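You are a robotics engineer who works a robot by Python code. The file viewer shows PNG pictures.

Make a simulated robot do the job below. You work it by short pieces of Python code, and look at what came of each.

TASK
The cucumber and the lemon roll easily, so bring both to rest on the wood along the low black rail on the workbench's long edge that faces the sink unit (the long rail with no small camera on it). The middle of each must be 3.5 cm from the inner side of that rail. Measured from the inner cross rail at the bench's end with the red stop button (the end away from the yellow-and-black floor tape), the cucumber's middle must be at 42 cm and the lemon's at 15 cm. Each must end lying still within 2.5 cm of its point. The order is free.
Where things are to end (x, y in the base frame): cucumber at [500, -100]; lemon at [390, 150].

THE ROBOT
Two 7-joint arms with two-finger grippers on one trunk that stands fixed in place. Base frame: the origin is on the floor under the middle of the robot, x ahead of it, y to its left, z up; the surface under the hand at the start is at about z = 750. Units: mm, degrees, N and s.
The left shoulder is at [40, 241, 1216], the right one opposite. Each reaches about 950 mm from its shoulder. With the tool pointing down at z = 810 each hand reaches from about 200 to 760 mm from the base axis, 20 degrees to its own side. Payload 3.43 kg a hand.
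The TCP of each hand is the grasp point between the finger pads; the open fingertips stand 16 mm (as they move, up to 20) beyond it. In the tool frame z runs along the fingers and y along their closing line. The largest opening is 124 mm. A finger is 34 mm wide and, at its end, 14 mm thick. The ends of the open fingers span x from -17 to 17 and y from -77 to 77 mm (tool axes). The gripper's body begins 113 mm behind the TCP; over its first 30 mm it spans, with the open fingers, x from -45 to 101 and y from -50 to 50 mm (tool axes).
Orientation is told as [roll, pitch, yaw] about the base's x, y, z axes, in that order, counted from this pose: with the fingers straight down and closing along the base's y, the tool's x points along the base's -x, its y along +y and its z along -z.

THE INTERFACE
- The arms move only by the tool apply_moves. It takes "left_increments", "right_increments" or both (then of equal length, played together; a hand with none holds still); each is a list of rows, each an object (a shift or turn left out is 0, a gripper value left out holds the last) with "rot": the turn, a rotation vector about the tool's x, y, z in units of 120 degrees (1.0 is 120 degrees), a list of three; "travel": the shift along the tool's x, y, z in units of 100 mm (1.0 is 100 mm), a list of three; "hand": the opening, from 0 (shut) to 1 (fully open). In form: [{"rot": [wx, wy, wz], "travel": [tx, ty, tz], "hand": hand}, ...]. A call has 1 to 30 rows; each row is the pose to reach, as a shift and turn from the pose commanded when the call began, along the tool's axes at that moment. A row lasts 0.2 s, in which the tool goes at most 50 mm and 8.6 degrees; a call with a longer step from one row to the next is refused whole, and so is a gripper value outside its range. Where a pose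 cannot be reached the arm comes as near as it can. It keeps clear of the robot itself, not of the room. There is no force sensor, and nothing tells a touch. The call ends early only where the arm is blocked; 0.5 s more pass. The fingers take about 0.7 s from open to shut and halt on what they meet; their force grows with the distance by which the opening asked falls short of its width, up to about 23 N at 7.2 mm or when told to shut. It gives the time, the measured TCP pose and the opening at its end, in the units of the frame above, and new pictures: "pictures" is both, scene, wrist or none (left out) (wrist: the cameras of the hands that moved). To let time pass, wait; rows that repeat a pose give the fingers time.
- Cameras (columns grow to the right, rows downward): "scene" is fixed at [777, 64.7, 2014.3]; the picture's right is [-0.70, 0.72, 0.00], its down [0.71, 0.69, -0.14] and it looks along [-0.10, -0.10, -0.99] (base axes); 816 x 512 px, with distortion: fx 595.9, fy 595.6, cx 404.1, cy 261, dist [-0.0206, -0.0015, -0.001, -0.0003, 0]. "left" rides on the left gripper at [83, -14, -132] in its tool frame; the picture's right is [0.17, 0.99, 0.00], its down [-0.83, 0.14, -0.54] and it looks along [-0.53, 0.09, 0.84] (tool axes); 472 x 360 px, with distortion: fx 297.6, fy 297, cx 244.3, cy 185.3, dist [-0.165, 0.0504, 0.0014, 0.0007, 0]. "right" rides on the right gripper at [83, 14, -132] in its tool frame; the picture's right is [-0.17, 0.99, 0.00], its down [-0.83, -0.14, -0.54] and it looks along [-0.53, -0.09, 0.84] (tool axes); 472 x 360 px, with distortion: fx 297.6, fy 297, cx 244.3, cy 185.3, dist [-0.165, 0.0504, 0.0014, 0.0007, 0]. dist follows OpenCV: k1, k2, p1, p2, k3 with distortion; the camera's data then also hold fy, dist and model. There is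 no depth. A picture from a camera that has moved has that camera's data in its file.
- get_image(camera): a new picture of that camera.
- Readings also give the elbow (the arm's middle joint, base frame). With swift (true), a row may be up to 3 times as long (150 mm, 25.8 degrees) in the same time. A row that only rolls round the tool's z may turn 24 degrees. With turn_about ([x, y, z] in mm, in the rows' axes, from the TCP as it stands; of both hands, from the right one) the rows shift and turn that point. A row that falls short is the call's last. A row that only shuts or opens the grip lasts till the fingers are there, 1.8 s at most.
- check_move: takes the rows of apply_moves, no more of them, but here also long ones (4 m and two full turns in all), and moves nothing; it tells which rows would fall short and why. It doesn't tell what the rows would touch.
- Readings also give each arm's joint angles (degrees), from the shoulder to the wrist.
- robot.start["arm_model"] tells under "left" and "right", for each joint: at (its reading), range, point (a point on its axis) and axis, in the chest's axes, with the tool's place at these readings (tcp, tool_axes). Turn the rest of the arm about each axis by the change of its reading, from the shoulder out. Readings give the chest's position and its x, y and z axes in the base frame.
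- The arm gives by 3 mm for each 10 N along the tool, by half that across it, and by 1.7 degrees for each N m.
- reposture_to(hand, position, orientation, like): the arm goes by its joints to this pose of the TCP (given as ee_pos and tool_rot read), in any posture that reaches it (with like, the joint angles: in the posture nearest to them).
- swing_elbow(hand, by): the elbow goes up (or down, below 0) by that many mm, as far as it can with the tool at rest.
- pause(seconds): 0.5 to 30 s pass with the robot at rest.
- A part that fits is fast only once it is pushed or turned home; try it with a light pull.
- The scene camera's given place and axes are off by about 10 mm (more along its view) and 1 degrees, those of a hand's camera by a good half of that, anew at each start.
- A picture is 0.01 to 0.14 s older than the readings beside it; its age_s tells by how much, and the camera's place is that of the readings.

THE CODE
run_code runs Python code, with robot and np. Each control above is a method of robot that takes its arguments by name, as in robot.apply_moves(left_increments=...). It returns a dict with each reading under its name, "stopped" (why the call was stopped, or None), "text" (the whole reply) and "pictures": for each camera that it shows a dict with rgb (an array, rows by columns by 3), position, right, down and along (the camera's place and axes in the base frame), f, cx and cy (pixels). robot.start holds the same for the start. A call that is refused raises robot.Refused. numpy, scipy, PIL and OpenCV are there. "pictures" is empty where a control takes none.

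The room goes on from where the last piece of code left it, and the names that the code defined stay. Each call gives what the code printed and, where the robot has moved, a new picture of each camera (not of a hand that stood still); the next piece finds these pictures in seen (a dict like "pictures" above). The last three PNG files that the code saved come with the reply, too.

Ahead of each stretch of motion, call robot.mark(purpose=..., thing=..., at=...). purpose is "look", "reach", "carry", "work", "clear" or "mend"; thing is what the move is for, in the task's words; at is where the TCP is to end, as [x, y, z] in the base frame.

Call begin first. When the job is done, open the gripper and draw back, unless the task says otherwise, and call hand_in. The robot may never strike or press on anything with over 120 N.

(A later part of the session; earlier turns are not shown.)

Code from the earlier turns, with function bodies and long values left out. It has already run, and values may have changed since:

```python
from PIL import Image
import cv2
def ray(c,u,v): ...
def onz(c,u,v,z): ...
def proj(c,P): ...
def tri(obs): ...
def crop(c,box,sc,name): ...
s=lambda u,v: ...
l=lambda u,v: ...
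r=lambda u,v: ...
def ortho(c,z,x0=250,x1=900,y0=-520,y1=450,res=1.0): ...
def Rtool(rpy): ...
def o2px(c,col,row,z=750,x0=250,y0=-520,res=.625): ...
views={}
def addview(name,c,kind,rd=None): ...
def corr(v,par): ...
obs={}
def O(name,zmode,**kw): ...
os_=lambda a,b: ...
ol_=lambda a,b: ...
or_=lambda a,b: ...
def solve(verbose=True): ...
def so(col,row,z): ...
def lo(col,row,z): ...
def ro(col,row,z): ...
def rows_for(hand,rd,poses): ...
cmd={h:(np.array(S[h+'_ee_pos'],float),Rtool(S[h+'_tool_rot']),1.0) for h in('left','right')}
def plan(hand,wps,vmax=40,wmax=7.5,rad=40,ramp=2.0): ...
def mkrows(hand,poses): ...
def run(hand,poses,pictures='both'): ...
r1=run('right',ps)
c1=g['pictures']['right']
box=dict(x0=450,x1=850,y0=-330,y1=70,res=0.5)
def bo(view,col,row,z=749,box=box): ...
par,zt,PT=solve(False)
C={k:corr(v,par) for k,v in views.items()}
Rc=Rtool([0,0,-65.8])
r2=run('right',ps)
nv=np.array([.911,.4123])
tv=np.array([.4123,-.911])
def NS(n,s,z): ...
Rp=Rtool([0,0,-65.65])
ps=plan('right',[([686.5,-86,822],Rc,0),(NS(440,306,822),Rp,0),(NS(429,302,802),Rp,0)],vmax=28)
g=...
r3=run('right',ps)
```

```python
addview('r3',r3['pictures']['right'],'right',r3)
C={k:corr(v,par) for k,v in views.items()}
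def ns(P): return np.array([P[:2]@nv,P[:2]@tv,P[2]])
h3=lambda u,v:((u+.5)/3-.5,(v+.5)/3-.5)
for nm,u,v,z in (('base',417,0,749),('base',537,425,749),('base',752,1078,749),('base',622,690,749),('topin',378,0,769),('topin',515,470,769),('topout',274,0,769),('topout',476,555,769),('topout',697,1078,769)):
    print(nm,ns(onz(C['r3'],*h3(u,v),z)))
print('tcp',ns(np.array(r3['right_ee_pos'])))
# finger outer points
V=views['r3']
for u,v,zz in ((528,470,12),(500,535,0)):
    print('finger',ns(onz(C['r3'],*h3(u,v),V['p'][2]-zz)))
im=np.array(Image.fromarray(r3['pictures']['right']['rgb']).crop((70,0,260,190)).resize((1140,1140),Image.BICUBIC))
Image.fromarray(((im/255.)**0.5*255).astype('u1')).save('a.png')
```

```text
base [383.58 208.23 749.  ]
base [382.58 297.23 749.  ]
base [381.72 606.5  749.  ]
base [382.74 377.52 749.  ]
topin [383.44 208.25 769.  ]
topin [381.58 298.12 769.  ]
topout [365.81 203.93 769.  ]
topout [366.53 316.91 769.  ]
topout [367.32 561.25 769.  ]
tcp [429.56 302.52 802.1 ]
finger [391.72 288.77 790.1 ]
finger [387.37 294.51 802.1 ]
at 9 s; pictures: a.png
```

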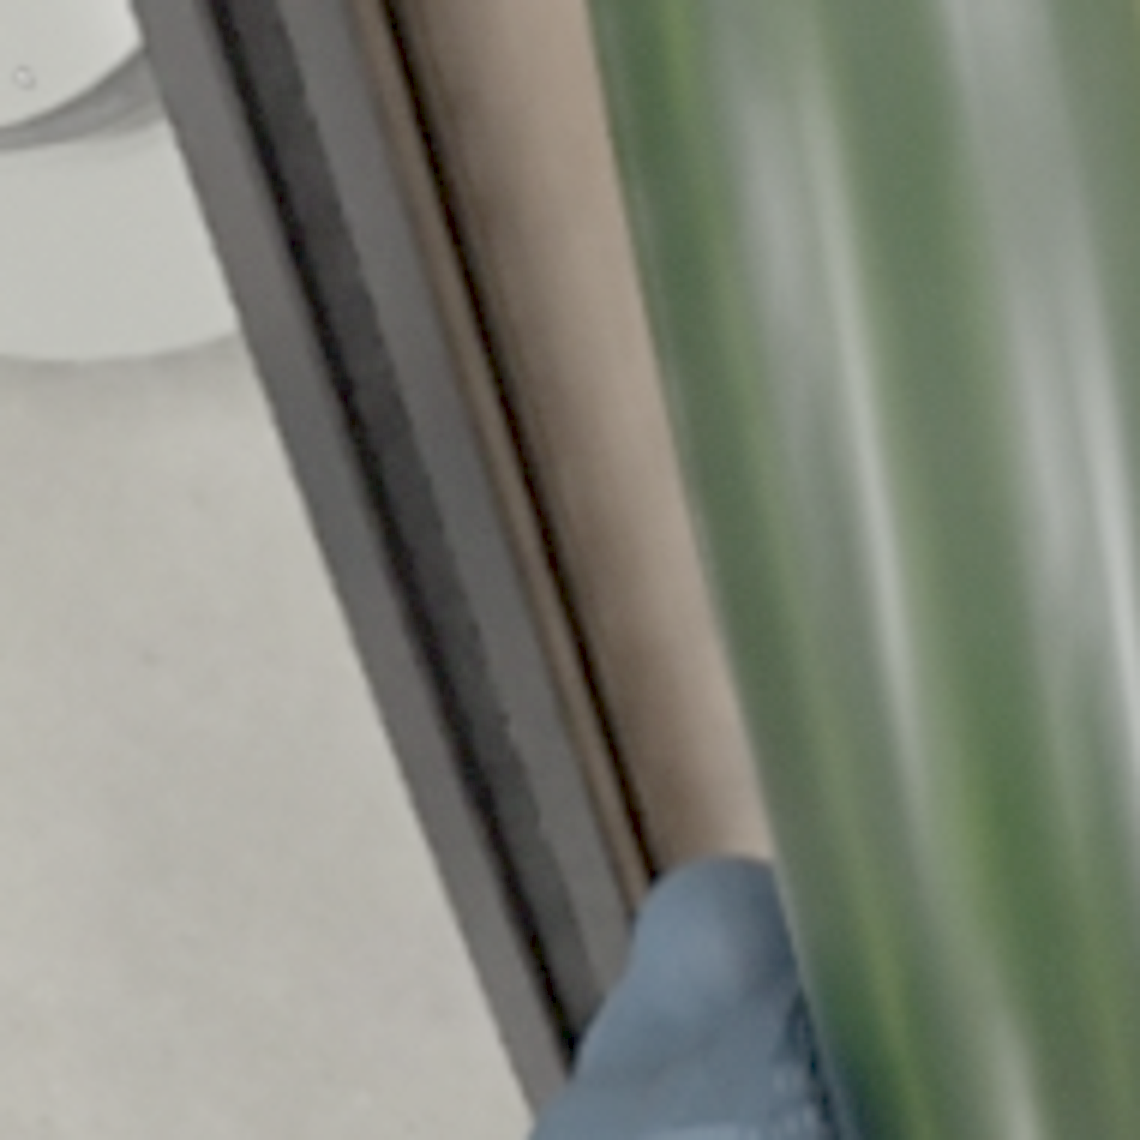

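```python
ps=plan('right',[(NS(429,302,774),Rp,0)],vmax=12,ramp=1.5)
robot.mark(purpose='carry',thing='cucumber',at=NS(429,302,774).tolist())
r4=run('right',ps,pictures='wrist')
robot.mark(purpose='clear',thing='cucumber',at=NS(429,302,774).tolist())
r5=run('right',[(ps[-1][0],Rp,0.385)])
Image.fromarray(np.hstack([r4['pictures']['right']['rgb'],r5['pictures']['right']['rgb']])).resize((472*4,360*2),Image.BICUBIC).save('right.png')
```

```text
4 rows; stopped None t 9.7 [516.5, -98.5, 775.6] [-0.1, -0.2, -65.8] 38.9 [81.4, 25.4, -109.5, 91.3, 103.6, -79.7, 157.5] [378.1, -373.8, 1155.0]
1 rows; stopped None t 10.4 [515.2, -98.3, 775.0] [-0.1, -0.2, -65.8] 48.2 [81.3, 25.4, -109.5, 91.3, 103.5, -79.6, 157.4] [379.7, -371.1, 1154.4]
at 10 s; pictures: scene, right, right.png
```

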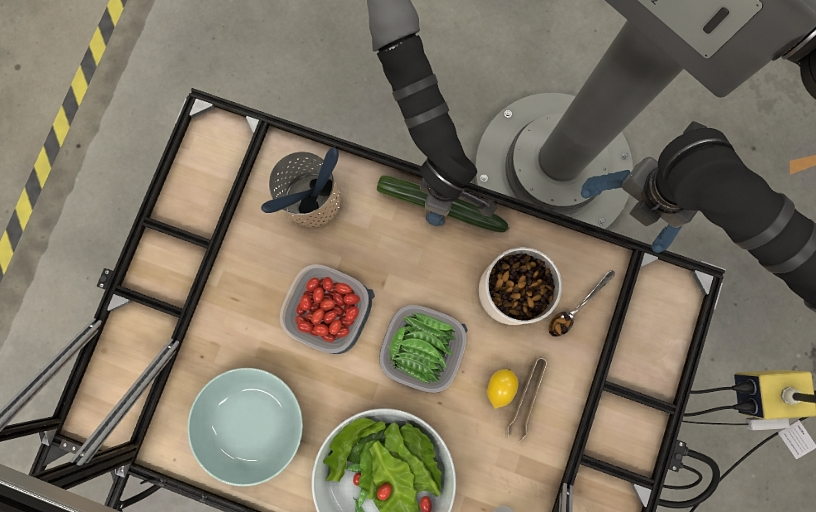

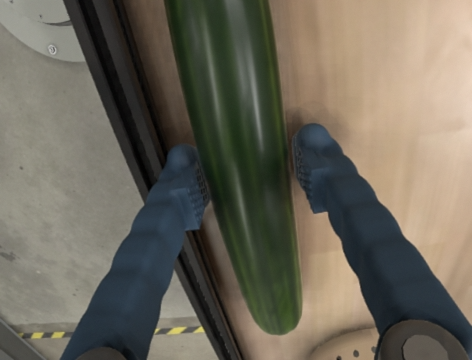

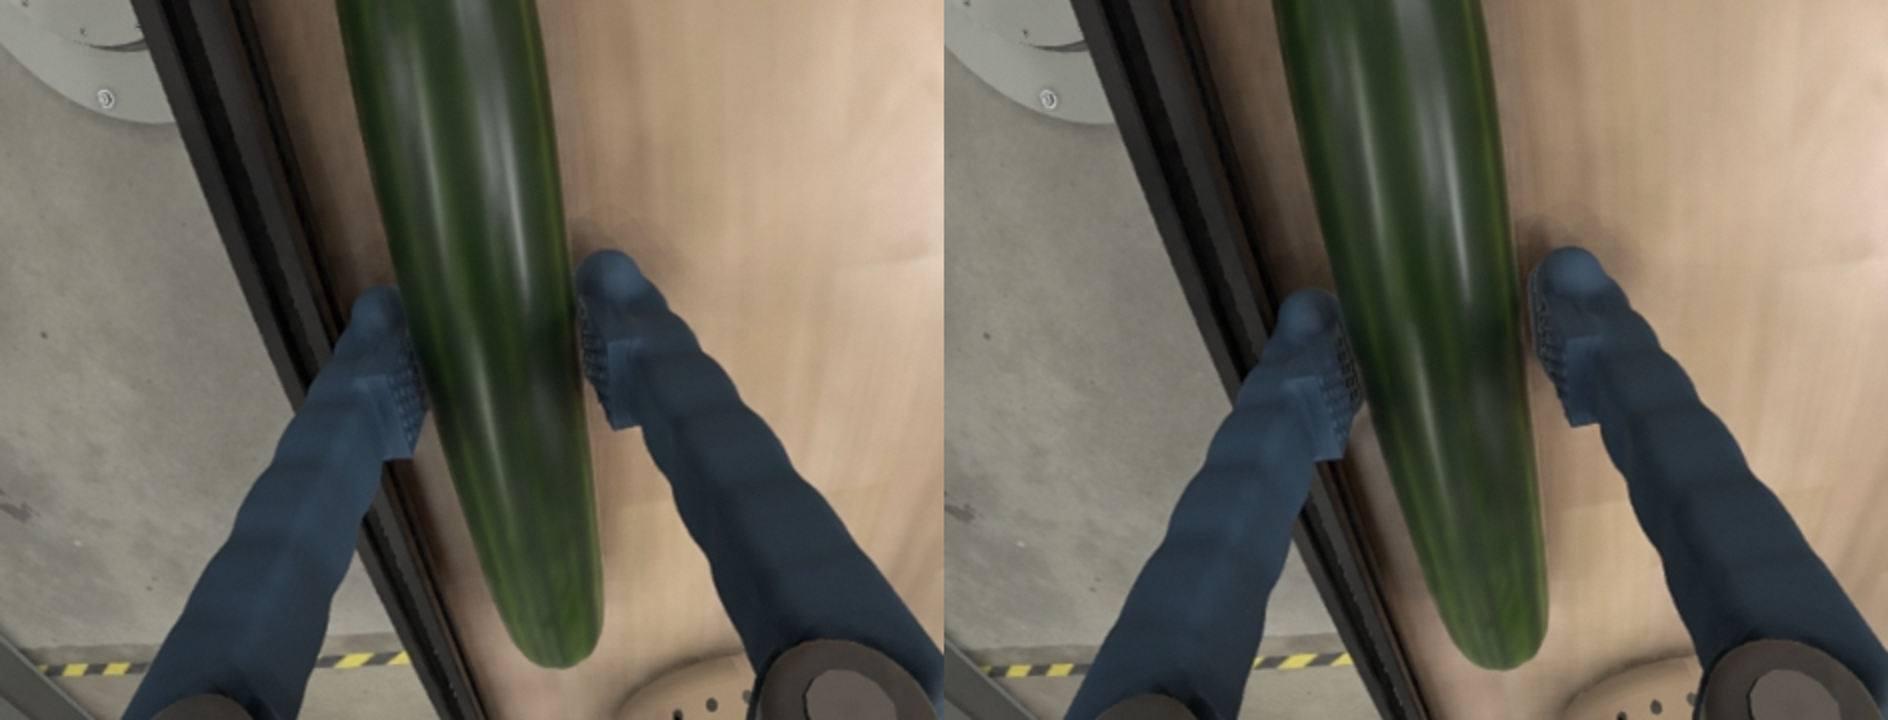

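```python
ps=plan('right',[(NS(429,302,812),Rp,0.385)],vmax=20,ramp=1.0)[:-1]
save=cmd['right'];cmd['right']=ps[-1]
ps2=plan('right',[(NS(429,302,850),Rp,0.6),([490,-190,985],Rtool([0,0,-45]),1.0)],vmax=42,ramp=1.0)
cmd['right']=save;ps+=ps2
for p in ps: print(p[0],round(p[2],2))
print(robot.check_move(right_increments=mkrows('right',ps))['text'])
robot.mark(purpose='clear',thing='cucumber',at=[490,-190,985])
r6=run('right',ps)
```

```text
[515.33 -98.25 783.16] 0.39
[515.33 -98.25 802.84] 0.39
[515.33 -98.25 818.4 ] 0.46
[ 514.05 -102.88  853.68] 0.61
[ 509.04 -121.04  883.54] 0.7
[ 503.39 -141.49  913.63] 0.79
[ 497.91 -161.36  942.87] 0.88
[ 492.34 -181.52  972.52] 0.96
[ 490. -190.  985.] 1.0
every row is in reach
9 rows; stopped None t 12.8 [487.7, -190.4, 985.8] [0.1, 0.0, -45.0] 123.8 [103.1, 44.3, -104.3, 110.5, 127.0, -98.4, 139.7] [318.7, -473.4, 1270.8]
at 13 s; pictures: scene, right
```

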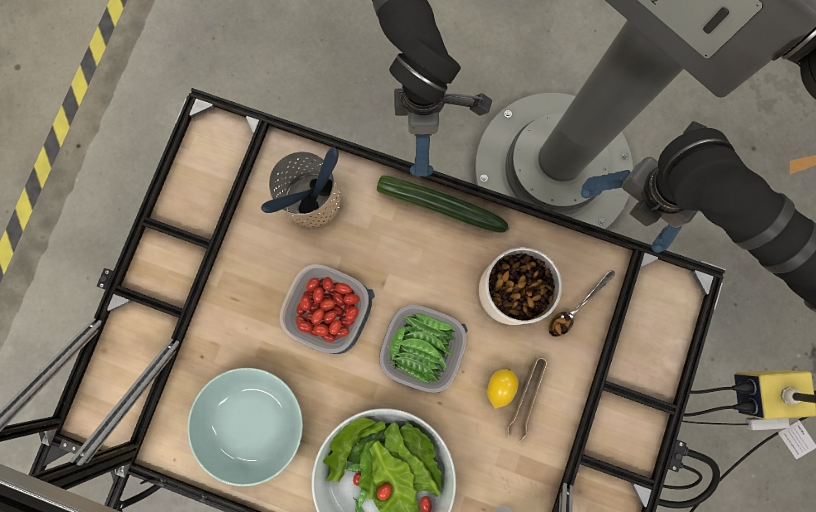

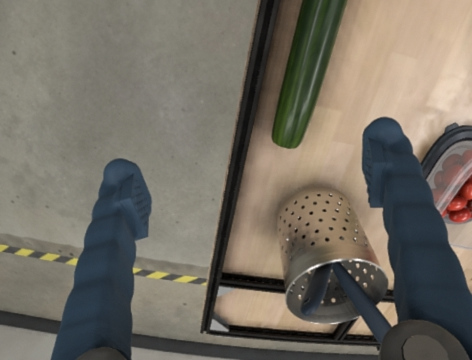

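```python
Rl=Rtool([10,0,22.5]);Lc=np.array([704.6,255.6,778.])
G=Lc-6*Rl[:,2];Hh=G-85*Rl[:,2]
print(G,Hh)
ps=plan('left',[([660,228,965],Rl,0.72),(Hh,Rl,0.66)],vmax=42,ramp=2.5)
for p in ps: print(p[0],round(p[2],2))
print(robot.check_move(left_increments=mkrows('left',ps+[(G,Rl,0.66)]))['text'])
robot.mark(purpose='reach',thing='lemon',at=G.tolist())
l1=run('left',ps)
c=robot.get_image(camera='left')['pictures']['left'];addview('l1',c,'left',l1)
Image.fromarray(c['rgb']).resize((472*3,360*3),Image.BICUBIC).save('left.png')
C={k:corr(v,par) for k,v in views.items()}
boxl=dict(x0=560,x1=880,y0=100,y1=420,res=0.4)
Image.fromarray(np.hstack([ortho(C['s0'],749,**boxl),ortho(C['l1'],749,**boxl)])).save('a.png')
```

```text
[705.   254.64 783.91] [710.65 241.   867.62]
[ 389.13  168.25 1070.76] 0.99
[ 409.86  172.82 1062.66] 0.97
[ 443.43  180.23 1049.56] 0.94
[ 479.84  188.26 1035.34] 0.9
[ 516.26  196.29 1021.12] 0.86
[ 552.67  204.33 1006.9 ] 0.83
[590.05 212.57 992.31] 0.79
[625.89 220.5  977.44] 0.75
[656.13 227.39 956.04] 0.72
[679.56 233.04 926.73] 0.7
[696.67 237.41 894.49] 0.68
[707.11 240.09 874.42] 0.66
[710.65 241.   867.62] 0.66
left hand would fall short: row 14 (row 14: joint 7 at its end (1 is at the shoulder); short by 11.0 mm and 0.0 degrees; no clear posture reaches the last pose from here; it does with the tool turned by [6.0, -14.0, -3.0] degrees about the base axes)
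13 rows; stopped None t 15.8 [708.9, 241.4, 868.5] [9.9, 0.1, 22.4] 82.1 [82.8, 9.4, -97.3, 26.5, -125.9, 104.3, -172.3] [402.3, 271.6, 1164.8]
at 16 s; pictures: scene, left, left.png, a.png
```

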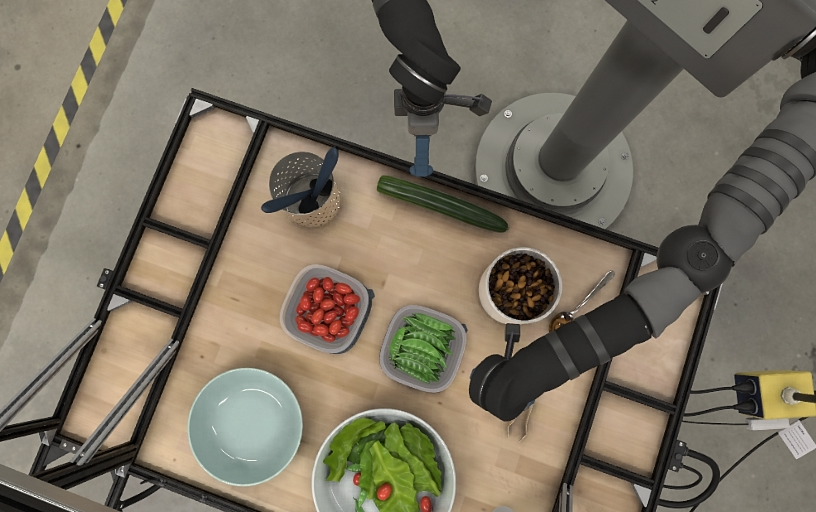

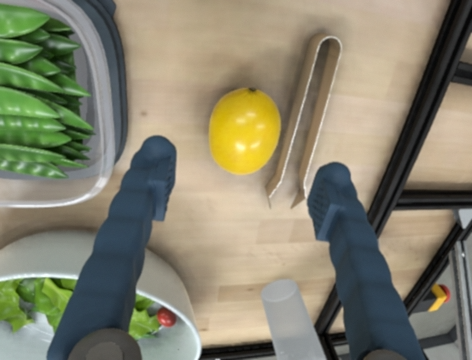

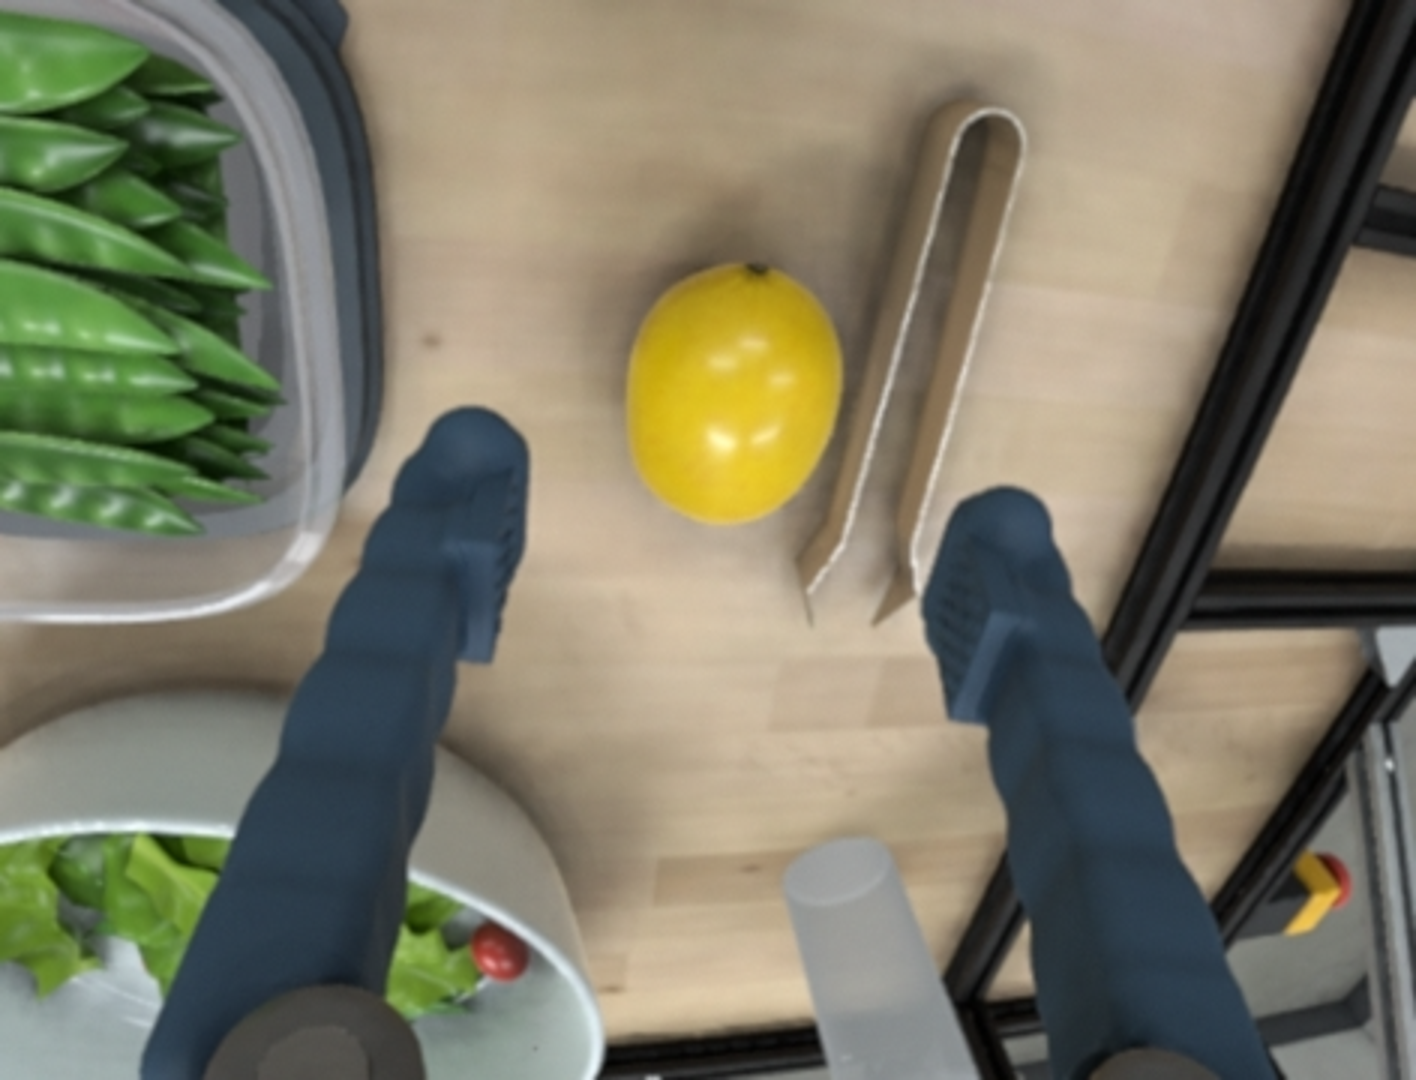

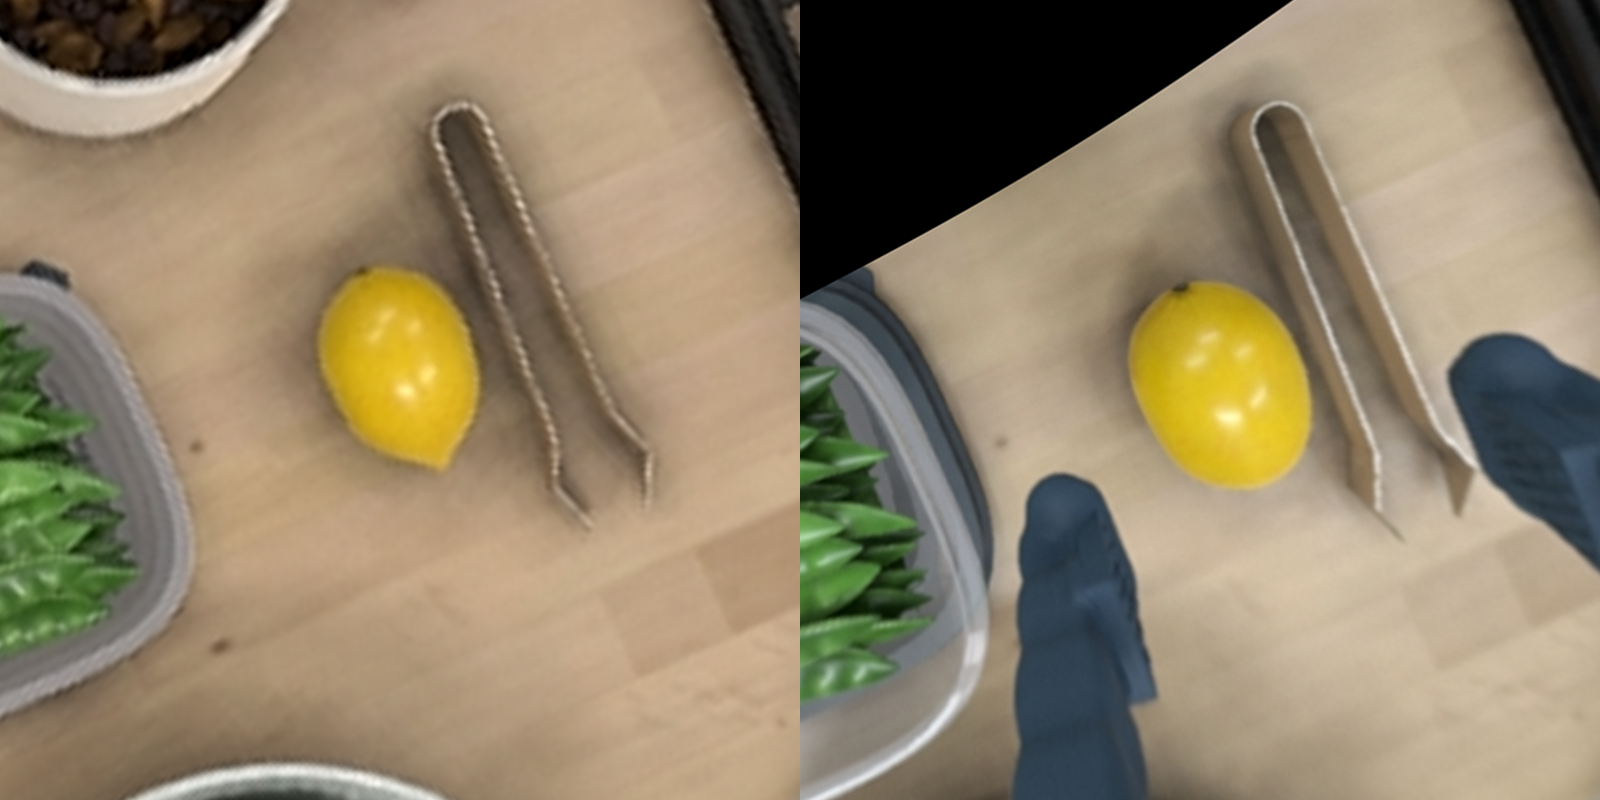

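```python
bl=lambda v,a,b:bo(v,a,b,749,boxl)
O('knotG',0,s0=bl('s0',197,446),l1=bl('l1',200,442))
obs['plankD'][0].append(('l1',)+bl('l1',739,628))
obs['tongA'][0].append(('l1',)+bl('l1',603,540))
O('tongB',None,s0=bl('s0',646,508),l1=bl('l1',660,516))
obs['tongTop'][0].append(('l1',)+bl('l1',476,102))
O('scar',None,s0=bl('s0',362,271),l1=bl('l1',383,288),l0=ol_(1231,729))
O('tongKnee',None,s0=bl('s0',556,447),l1=bl('l1',576,452))
par,zt,PT=solve()
C={k:corr(v,par) for k,v in views.items()}
# ellipsoid-free lemon centre: centroid rays
def ymask(c):
    im=c['rgb'].astype(int);m=((im[...,0]>130)&(im[...,2]<0.45*im[...,0])&(im[...,1]>0.62*im[...,0])&(im[...,1]<0.95*im[...,0])).astype('u1')
    m=cv2.morphologyEx(m,cv2.MORPH_CLOSE,np.ones((3,3)));n,lab,st,ce=cv2.connectedComponentsWithStats(m);i=1+np.argmax(st[1:,4])
    cn=max(cv2.findContours((lab==i).astype('u1'),cv2.RETR_EXTERNAL,cv2.CHAIN_APPROX_NONE)[0],key=len)
    return cv2.fitEllipse(cn)
ob=[]
for k in ('s0','l0','l1'):
    e=ymask(C[k]);print(k,e);ob.append((C[k],)+e[0])
Lm=tri(ob);print(Lm)
for k,o in zip(('s0','l0','l1'),ob):
    e=ymask(C[k]);d=(Lm[0]-C[k]['position'])@C[k]['along'];print(k,(np.array(e[1])+1)*d/C[k]['f'])
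```

```text
cost 14.627886882610955 {'scene': array([-3.25,  0.  ,  4.75, -0.13, -0.4 ,  0.19]), 'left': array([ 0.11, -5.23, -5.87, -0.11,  0.05,  0.12]), 'right': array([-2.45,  0.48,  4.3 , -0.54, -0.15,  0.09])} table 751.3876998981085 2.969322285077759 finger [ 13.37  71.74   7.51  15.31  54.27 -22.04]
knotA [498.24 -61.22 751.31] [1.23 1.13 2.99]
B1 [ 580.69 -165.65  751.39] [1.31 1.25 3.01]
B2 [ 611.22 -151.31  751.39] [1.37 1.22 3.01]
knotC [818.   188.19 751.4 ] [1.8  1.56 3.01]
plankD [808.82 393.27 751.5 ] [2.14 2.31 3.  ]
spoonend [362.35 264.07 751.23] [1.57 1.84 5.5 ]
tongA [769.57 333.54 761.18] [1.62 1.93 3.52]
tongTop [604.24 279.9  771.03] [1.15 1.32 3.08]
stem [622.62  53.66 761.65] [1.46 1.61 3.9 ]
tabP [667.96 119.56 751.18] [1.58 1.76 3.87]
tabT [751.51 -71.76 754.41] [1.31 1.14 4.29]
gussetL [281.34 311.16 767.53] [1.88 2.43 6.36]
lemonC [705.44 255.63 778.24] [1.8  1.62 3.96]
potrim [544.38 138.04 881.7 ] [1.47 1.11 3.25]
plE [728.02 -64.61 751.39] [0.9  1.   3.01]
knotG [736.61 179.71 751.34] [1.19 0.93 3.01]
tongB [762.37 357.54 758.22] [1.6  2.3  3.68]
scar [670.31 241.1  785.34] [1.01 1.24 3.71]
tongKnee [736.58 322.85 761.11] [1.54 2.26 4.08]
s0 ((501.85040283203125, 387.7828674316406), (28.85428237915039, 39.15570831298828), 18.49074363708496)
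l0 ((245.6161651611328, 248.79771423339844), (26.27985954284668, 28.779048919677734), 141.90652465820312)
l1 ((243.75103759765625, 130.71424865722656), (69.64945983886719, 84.91283416748047), 12.968567848205566)
(array([706.1, 256.2, 776.8]), [1.4, 1.1, 2.2])
s0 [60.49 81.36]
l0 [54.48 59.47]
l1 [57.59 70.03]
at 16 s; pictures: none, as the robot has not moved
```

```python
for yaw in (22.5,26,30):
  for pitch in (-3,-5,-7,-10):
    R=Rtool([10,pitch,yaw]);Gt=Lc-6*R[:,2]
    ps=plan('left',[(Gt-40*R[:,2],R,0.62),(Gt,R,0.62)],vmax=25)
    print(yaw,pitch,robot.check_move(left_increments=mkrows('left',ps))['text'][:150])
```

```text
22.5 -3 every row is in reach
22.5 -5 every row is in reach
22.5 -7 every row is in reach
22.5 -10 every row is in reach
26 -3 every row is in reach
26 -5 every row is in reach
26 -7 every row is in reach
26 -10 every row is in reach
30 -3 every row is in reach
30 -5 every row is in reach
30 -7 every row is in reach
30 -10 every row is in reach
at 16 s; pictures: scene
```

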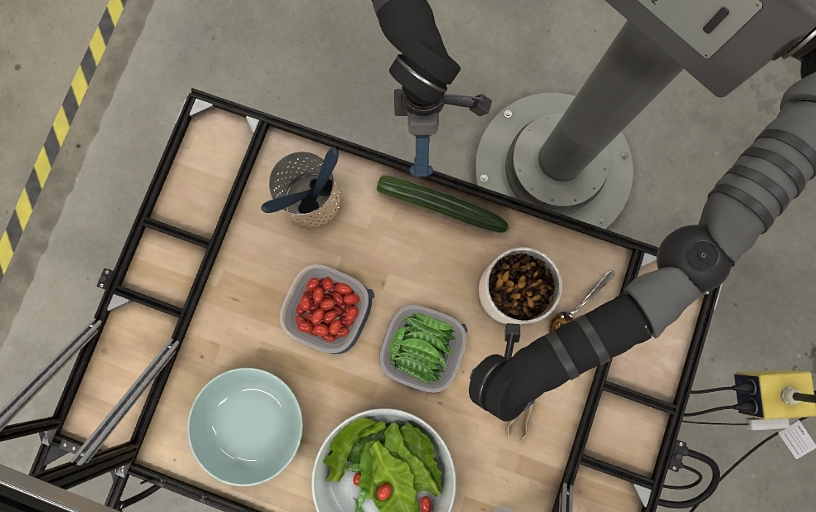

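```python
print(onz(C['l1'],*ymask(C['l1'])[0],778))
Lc=np.array([705.5,256.0,778.]);Rl=Rtool([13,-5,23]);G=Lc-7*Rl[:,2]+[1,0,-0.5]
ps=plan('left',[(G-45*Rl[:,2],Rl,0.59),(G,Rl,0.59)],vmax=24)
t=robot.check_move(left_increments=mkrows('left',ps))['text'];print(G,t)
assert 'every row' in t
robot.mark(purpose='reach',thing='lemon',at=G.tolist())
l2=run('left',ps)
Image.fromarray(l2['pictures']['left']['rgb']).resize((472*3,360*3),Image.BICUBIC).save('left.png')
```

```text
[703.44 255.38 778.  ]
[706.57 254.32 784.29] every row is in reach
6 rows; stopped None t 17.7 [706.5, 253.5, 784.2] [13.1, -4.9, 23.0] 73.3 [75.4, 6.7, -98.0, 22.5, -128.1, 93.1, -164.5] [393.4, 254.2, 1118.6]
at 18 s; pictures: scene, left, left.png
```

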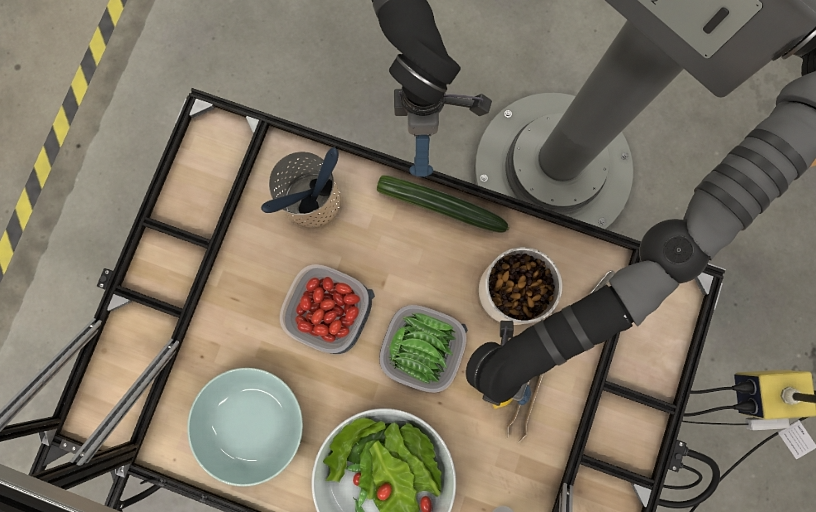

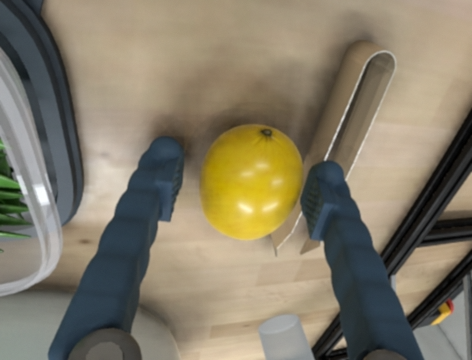

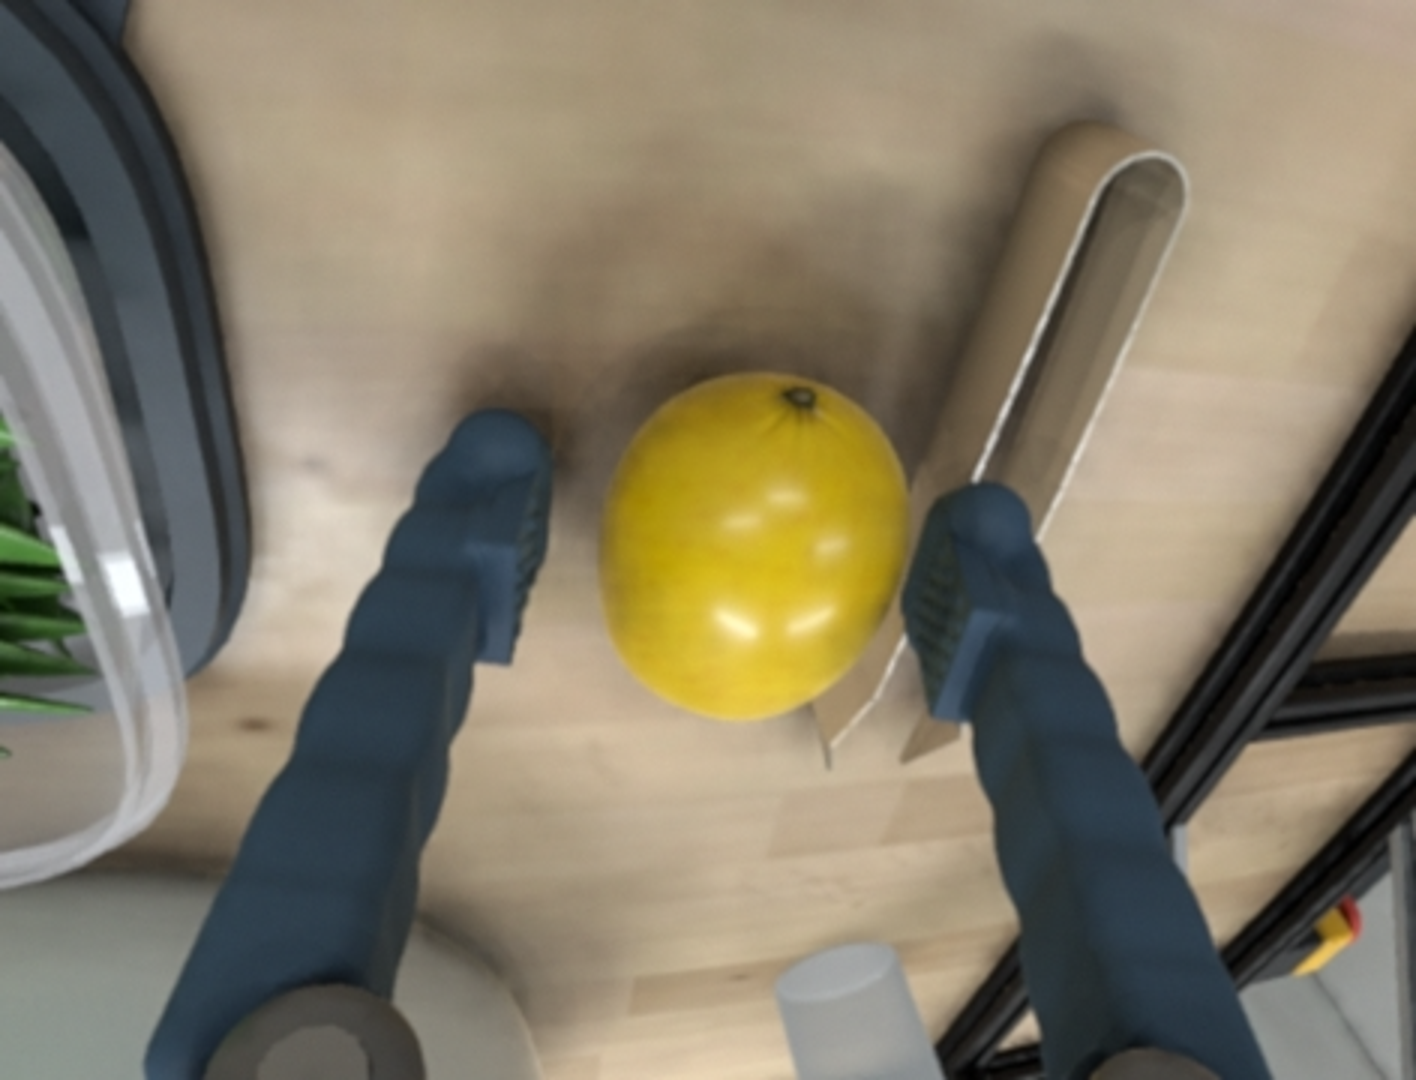

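```python
addview('l2',l2['pictures']['left'],'left',l2)
C={k:corr(v,par) for k,v in views.items()}
V=views['l2'];e=ymask(C['l2']);Pl=onz(C['l2'],*e[0],778);print(e,Pl,V['R'].T@(Pl-V['p']))
print(tri([(C[k],)+ymask(C[k])[0] for k in ('s0','l1','l2')]))
G2=G+2.5*Rl[:,1]
robot.mark(purpose='reach',thing='lemon',at=G2.tolist())
l3=run('left',[(G2,Rl,0.55),(G2,Rl,0.0)])
Image.fromarray(l3['pictures']['left']['rgb']).resize((472*3,360*3),Image.BICUBIC).save('left.png')
```

```text
((250.41326904296875, 182.86622619628906), (96.98281860351562, 113.14137268066406), 26.621261596679688) [701.31 255.65 778.  ] [4.46 2.58 6.6 ]
(array([705.9, 258.6, 771. ]), [1.6, 0.6, 1.8])
2 rows; stopped None t 19.0 [705.7, 254.6, 785.0] [13.1, -4.9, 23.0] 53.1 [75.5, 7.7, -98.1, 24.2, -128.3, 93.2, -163.8] [391.9, 259.2, 1117.7]
at 19 s; pictures: scene, left, left.png
```

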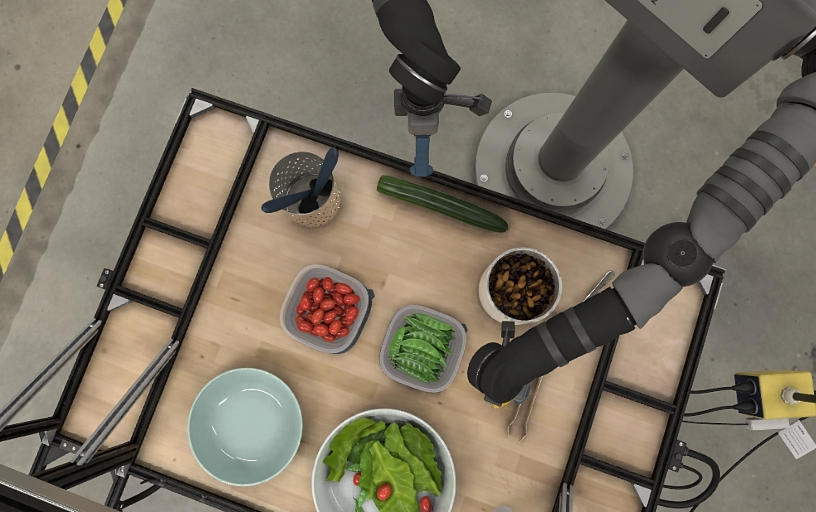

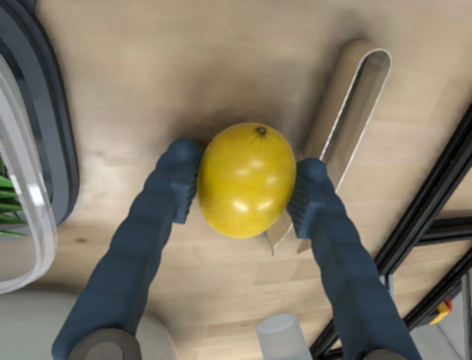

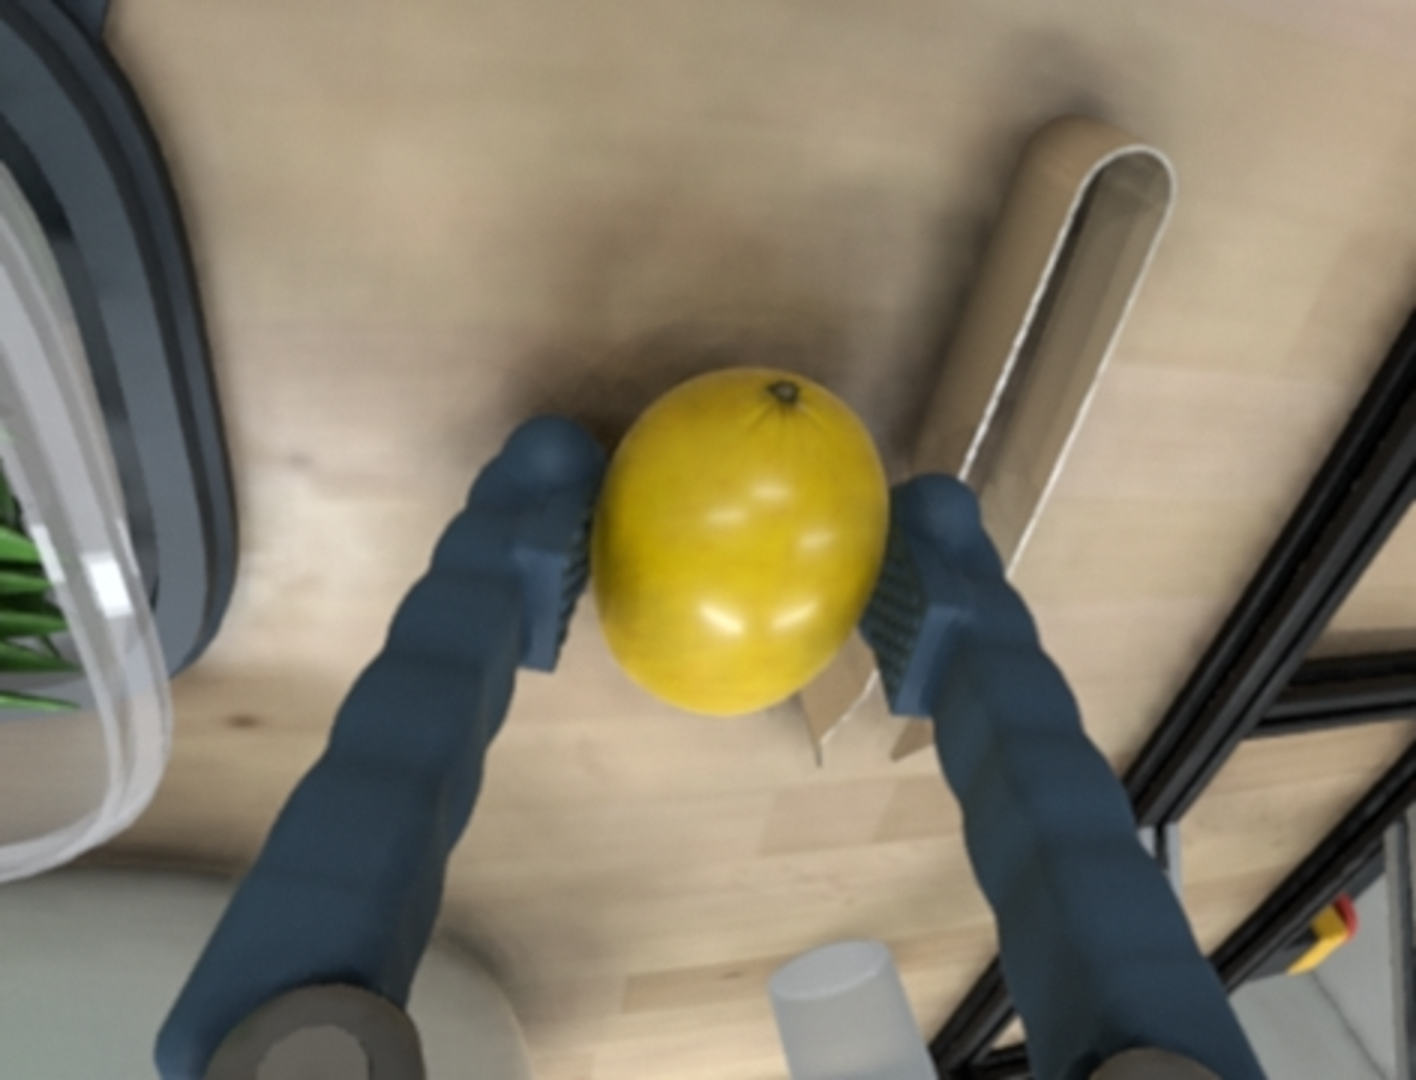

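```python
for u,v in ((975,116),(985,400),(992,560)): print('cross l0',ns(onz(C['l0'],*h3(u,v),750)))
for u,v in ((1355,0),(1230,340),(1105,635)): print('cross l1',ns(onz(C['l1'],*h3(u,v),750)))
for a,b in ((1268,56),(1400,350),(1500,570)): print('cross s',ns(so(a,b,750)))
Rq=Rtool([13,-5,24.3])
ps=plan('left',[(NS(742,56,880),Rl,0),(NS(690,46,952),Rl,0),(NS(470,30,952),Rq,0),(NS(424,31,895),Rq,0),(NS(424,31,815),Rq,0)],vmax=38)
pot=np.array([544.4,138.])
def clr(P,R):
    pts=[(np.array([x,0,7.]),29) for x in(-14,0,10)]+[(np.array([x,y*(37+k*.12),10-k]),9) for x in(-10,10) for y in(-1,1) for k in range(0,125,15)]+[(np.array([x,y,-113.]),0) for x in(-45,45) for y in(-50,0,50)]+[(np.array([101,y,-113.]),0) for y in (-30,0)]
    d=[]
    for q,r_ in pts:
        w=P+R@q;d.append(np.hypot(max(np.linalg.norm(w[:2]-pot)-73,0),max(w[2]-882,0))-r_)
    return round(min(d))
for p in ps: print(ns(p[0]),clr(p[0],p[1]))
Gp=NS(424,31,G2[2]);print(clr(Gp,Rq))
print(robot.check_move(left_increments=mkrows('left',ps+[(Gp,Rq,0)]))['text'])
```

```text
cross l0 [ 385.62 -117.38  750.  ]
cross l0 [ 536.74 -116.26  750.  ]
cross l0 [ 645.06 -118.58  750.  ]
cross l1 [ 616.89 -118.34  750.  ]
cross l1 [ 724.94 -120.34  750.  ]
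cross l1 [ 854.07 -119.56  750.  ]
cross s [ 381.9  -117.76  750.  ]
cross s [ 581.78 -116.99  750.  ]
cross s [ 731.86 -117.1   750.  ]
[747.91  57.08 794.02] 13
[746.03  56.74 821.05] 35
[742.36  56.06 858.68] 71
[730.87  53.87 892.39] 73
[710.94  50.04 922.87] 61
[685.19  46.29 944.62] 53
[651.06  43.17 952.  ] 41
[614.08  40.48 952.  ] 34
[577.1   37.79 952.  ] 33
[540.13  35.1  952.  ] 33
[502.29  32.36 951.81] 35
[469.7   30.7  942.54] 31
[443.88  30.56 919.36] 26
[428.35  30.9  887.73] 28
[423.96  31.   851.23] 32
[423.96  31.   824.17] 32
[423.96  31.   815.  ] 32
21
every row is in reach
at 19 s; pictures: scene
```

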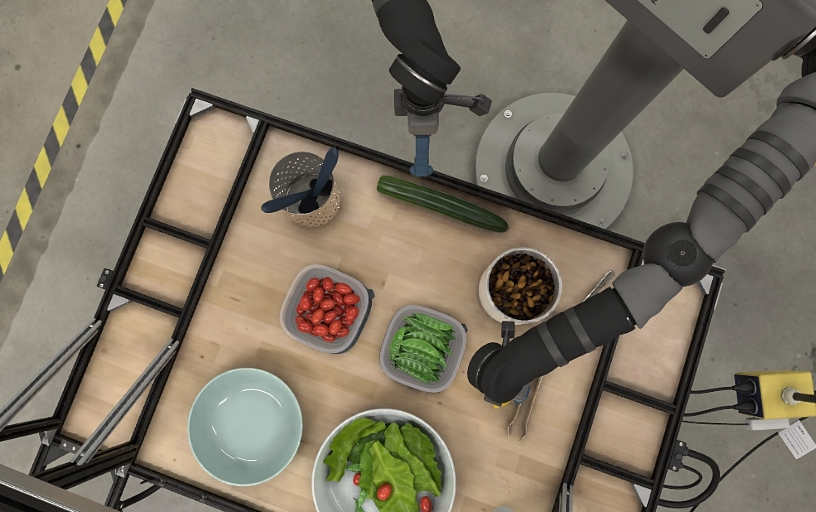

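```python
robot.mark(purpose='carry',thing='lemon',at=Gp.tolist())
l4=run('left',ps)
addview('l4',l4['pictures']['left'],'left',l4)
C={k:corr(v,par) for k,v in views.items()}
print(ymask(l3['pictures']['left']),ymask(C['l4']),ns(np.array(l4['left_ee_pos'])))
Image.fromarray(l4['pictures']['left']['rgb']).resize((472*3,360*3),Image.BICUBIC).save('left.png')
```

```text
17 rows; stopped None t 22.9 [397.0, 147.7, 814.8] [13.0, -5.0, 24.2] 53.1 [74.7, 32.2, -100.3, 116.1, -148.1, 114.7, -106.4] [351.1, 410.1, 1121.7]
((246.76255798339844, 181.0326385498047), (88.93963623046875, 113.69257354736328), 18.34547233581543) ((247.4837188720703, 184.11463928222656), (80.33879852294922, 105.61367797851562), 12.195748329162598) [422.56  29.13 814.8 ]
at 23 s; pictures: scene, left, left.png
```

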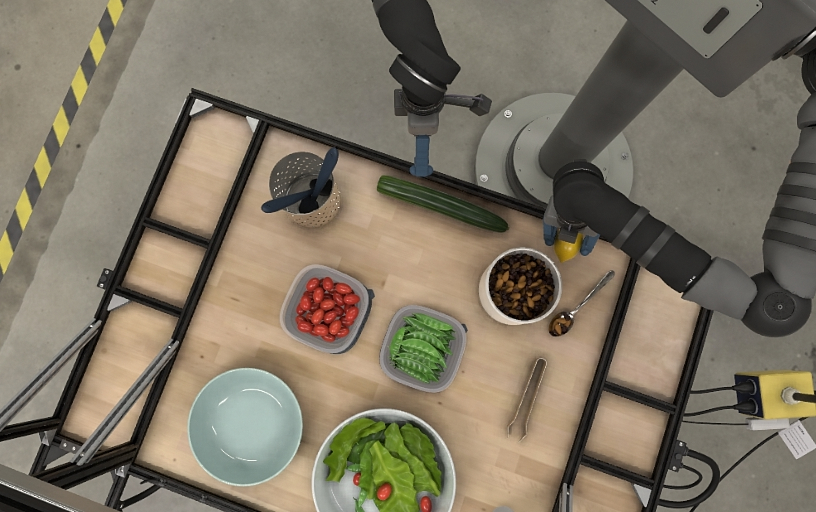

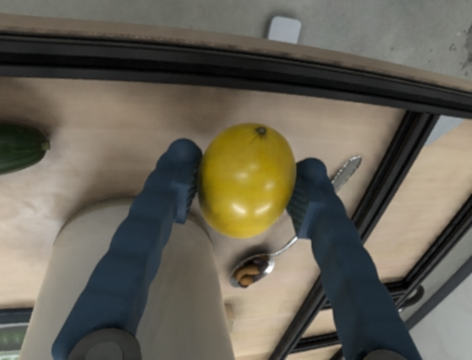

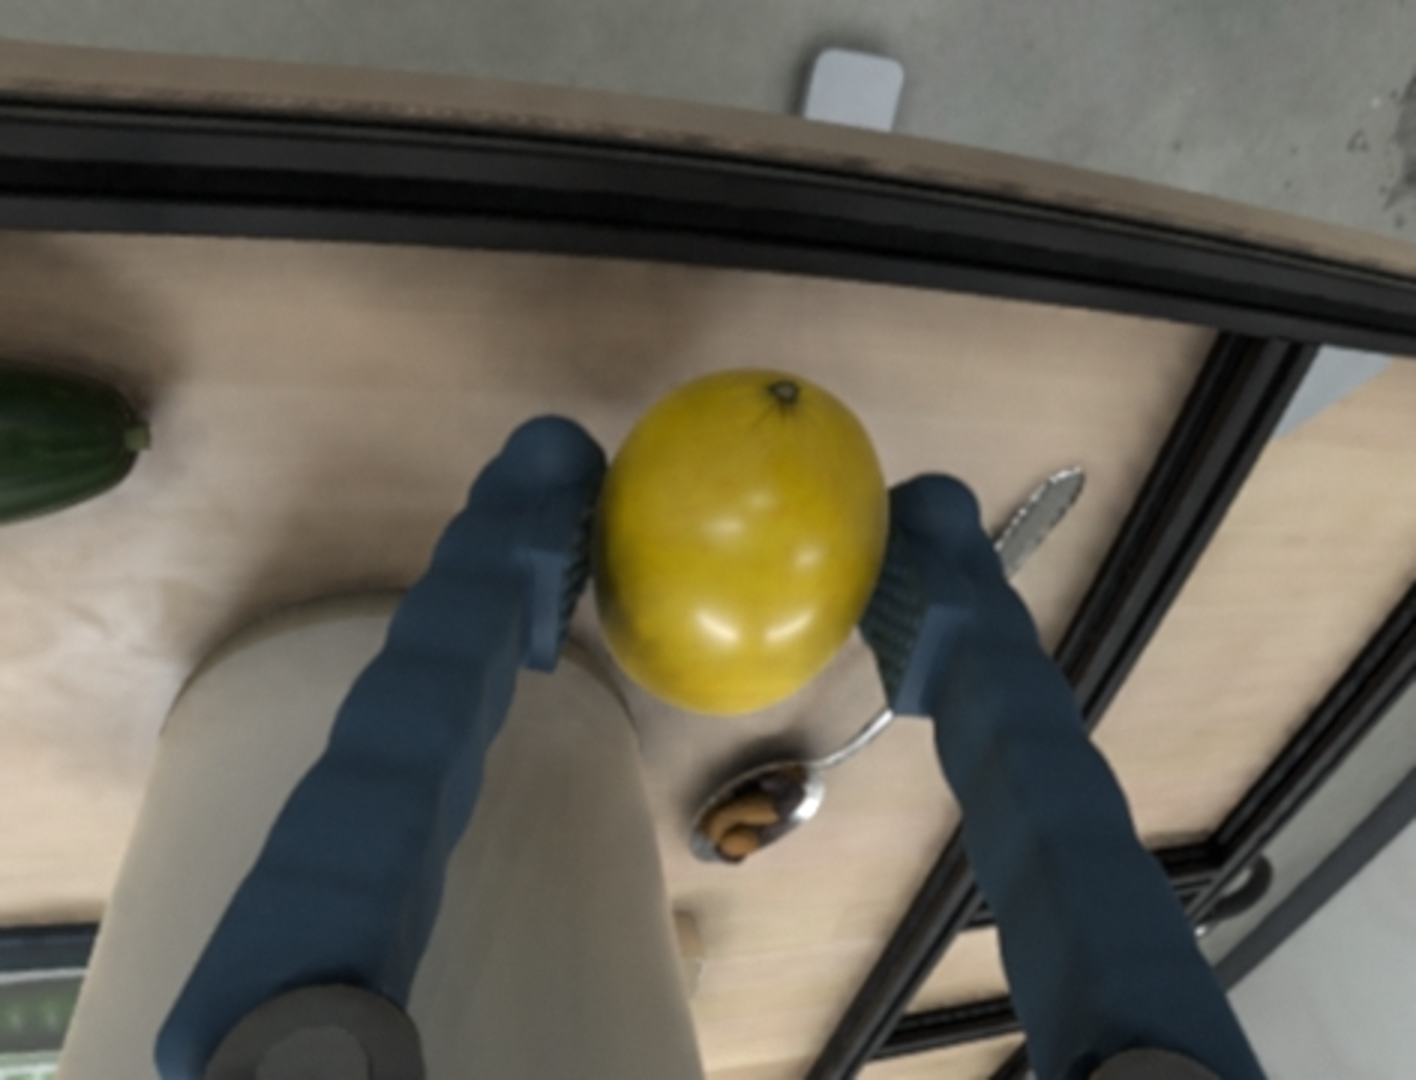

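```python
rr=[ns(onz(C['l4'],*h3(u,v),770)) for u,v in ((200,233),(700,262),(1100,312))];print(rr)
cc=[ns(onz(C['l4'],*h3(u,v),750)) for u,v in ((1218,330),(1056,655))];print(cc)
nr=np.mean([x[0] for x in rr]);sc=np.mean([x[1] for x in cc]);print(nr,sc)
assert abs(nr-385)<5 and abs(sc+118)<7
Gp=NS(max(nr,385)+40,33,G2[2]-0.3)
ps=plan('left',[(Gp,Rq,0)],vmax=12,ramp=1.5)
robot.mark(purpose='carry',thing='lemon',at=Gp.tolist())
l5=run('left',ps,pictures='wrist')
Image.fromarray(l5['pictures']['left']['rgb']).resize((472*3,360*3),Image.BICUBIC).save('left.png')
```

```text
[array([379.76, 125.54, 770.  ]), array([378.97,  34.49, 770.  ]), array([379.36, -59.42, 770.  ])]
[array([ 386.66, -116.49,  750.  ]), array([ 511.64, -119.65,  750.  ])]
379.3640782483092 -118.06692862468077
Traceback (most recent call last):
  File "code21", line 5, in <module>
    assert abs(nr-385)<5 and abs(sc+118)<7
           ^^^^^^^^^^^^^^^^^^^^^^^^^^^^^^^
AssertionError
at 23 s; pictures: none, as the robot has not moved
```

```python
print('scar',ns(onz(C['l4'],*h3(784,391),815)))
Gp=NS(424,33,G2[2]-0.3)
ps=plan('left',[(Gp,Rq,0)],vmax=12,ramp=1.5)
robot.mark(purpose='carry',thing='lemon',at=Gp.tolist())
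l5=run('left',ps,pictures='wrist')
robot.mark(purpose='clear',thing='lemon',at=Gp.tolist())
l6=run('left',[(Gp,Rq,0.52)])
Image.fromarray(np.hstack([l5['pictures']['left']['rgb'],l6['pictures']['left']['rgb']])).resize((472*4,360*2),Image.BICUBIC).save('left.png')
```

```text
scar [382.41  28.65 815.  ]
5 rows; stopped None t 24.2 [397.8, 146.0, 786.1] [13.1, -5.2, 24.2] 53.1 [73.9, 31.0, -104.0, 113.3, -147.4, 109.2, -103.6] [354.5, 403.7, 1117.5]
1 rows; stopped None t 25.0 [397.6, 145.9, 786.2] [13.1, -5.2, 24.2] 64.9 [73.9, 31.0, -104.0, 113.3, -147.3, 109.1, -103.6] [354.5, 403.7, 1117.5]
at 25 s; pictures: scene, left, left.png
```

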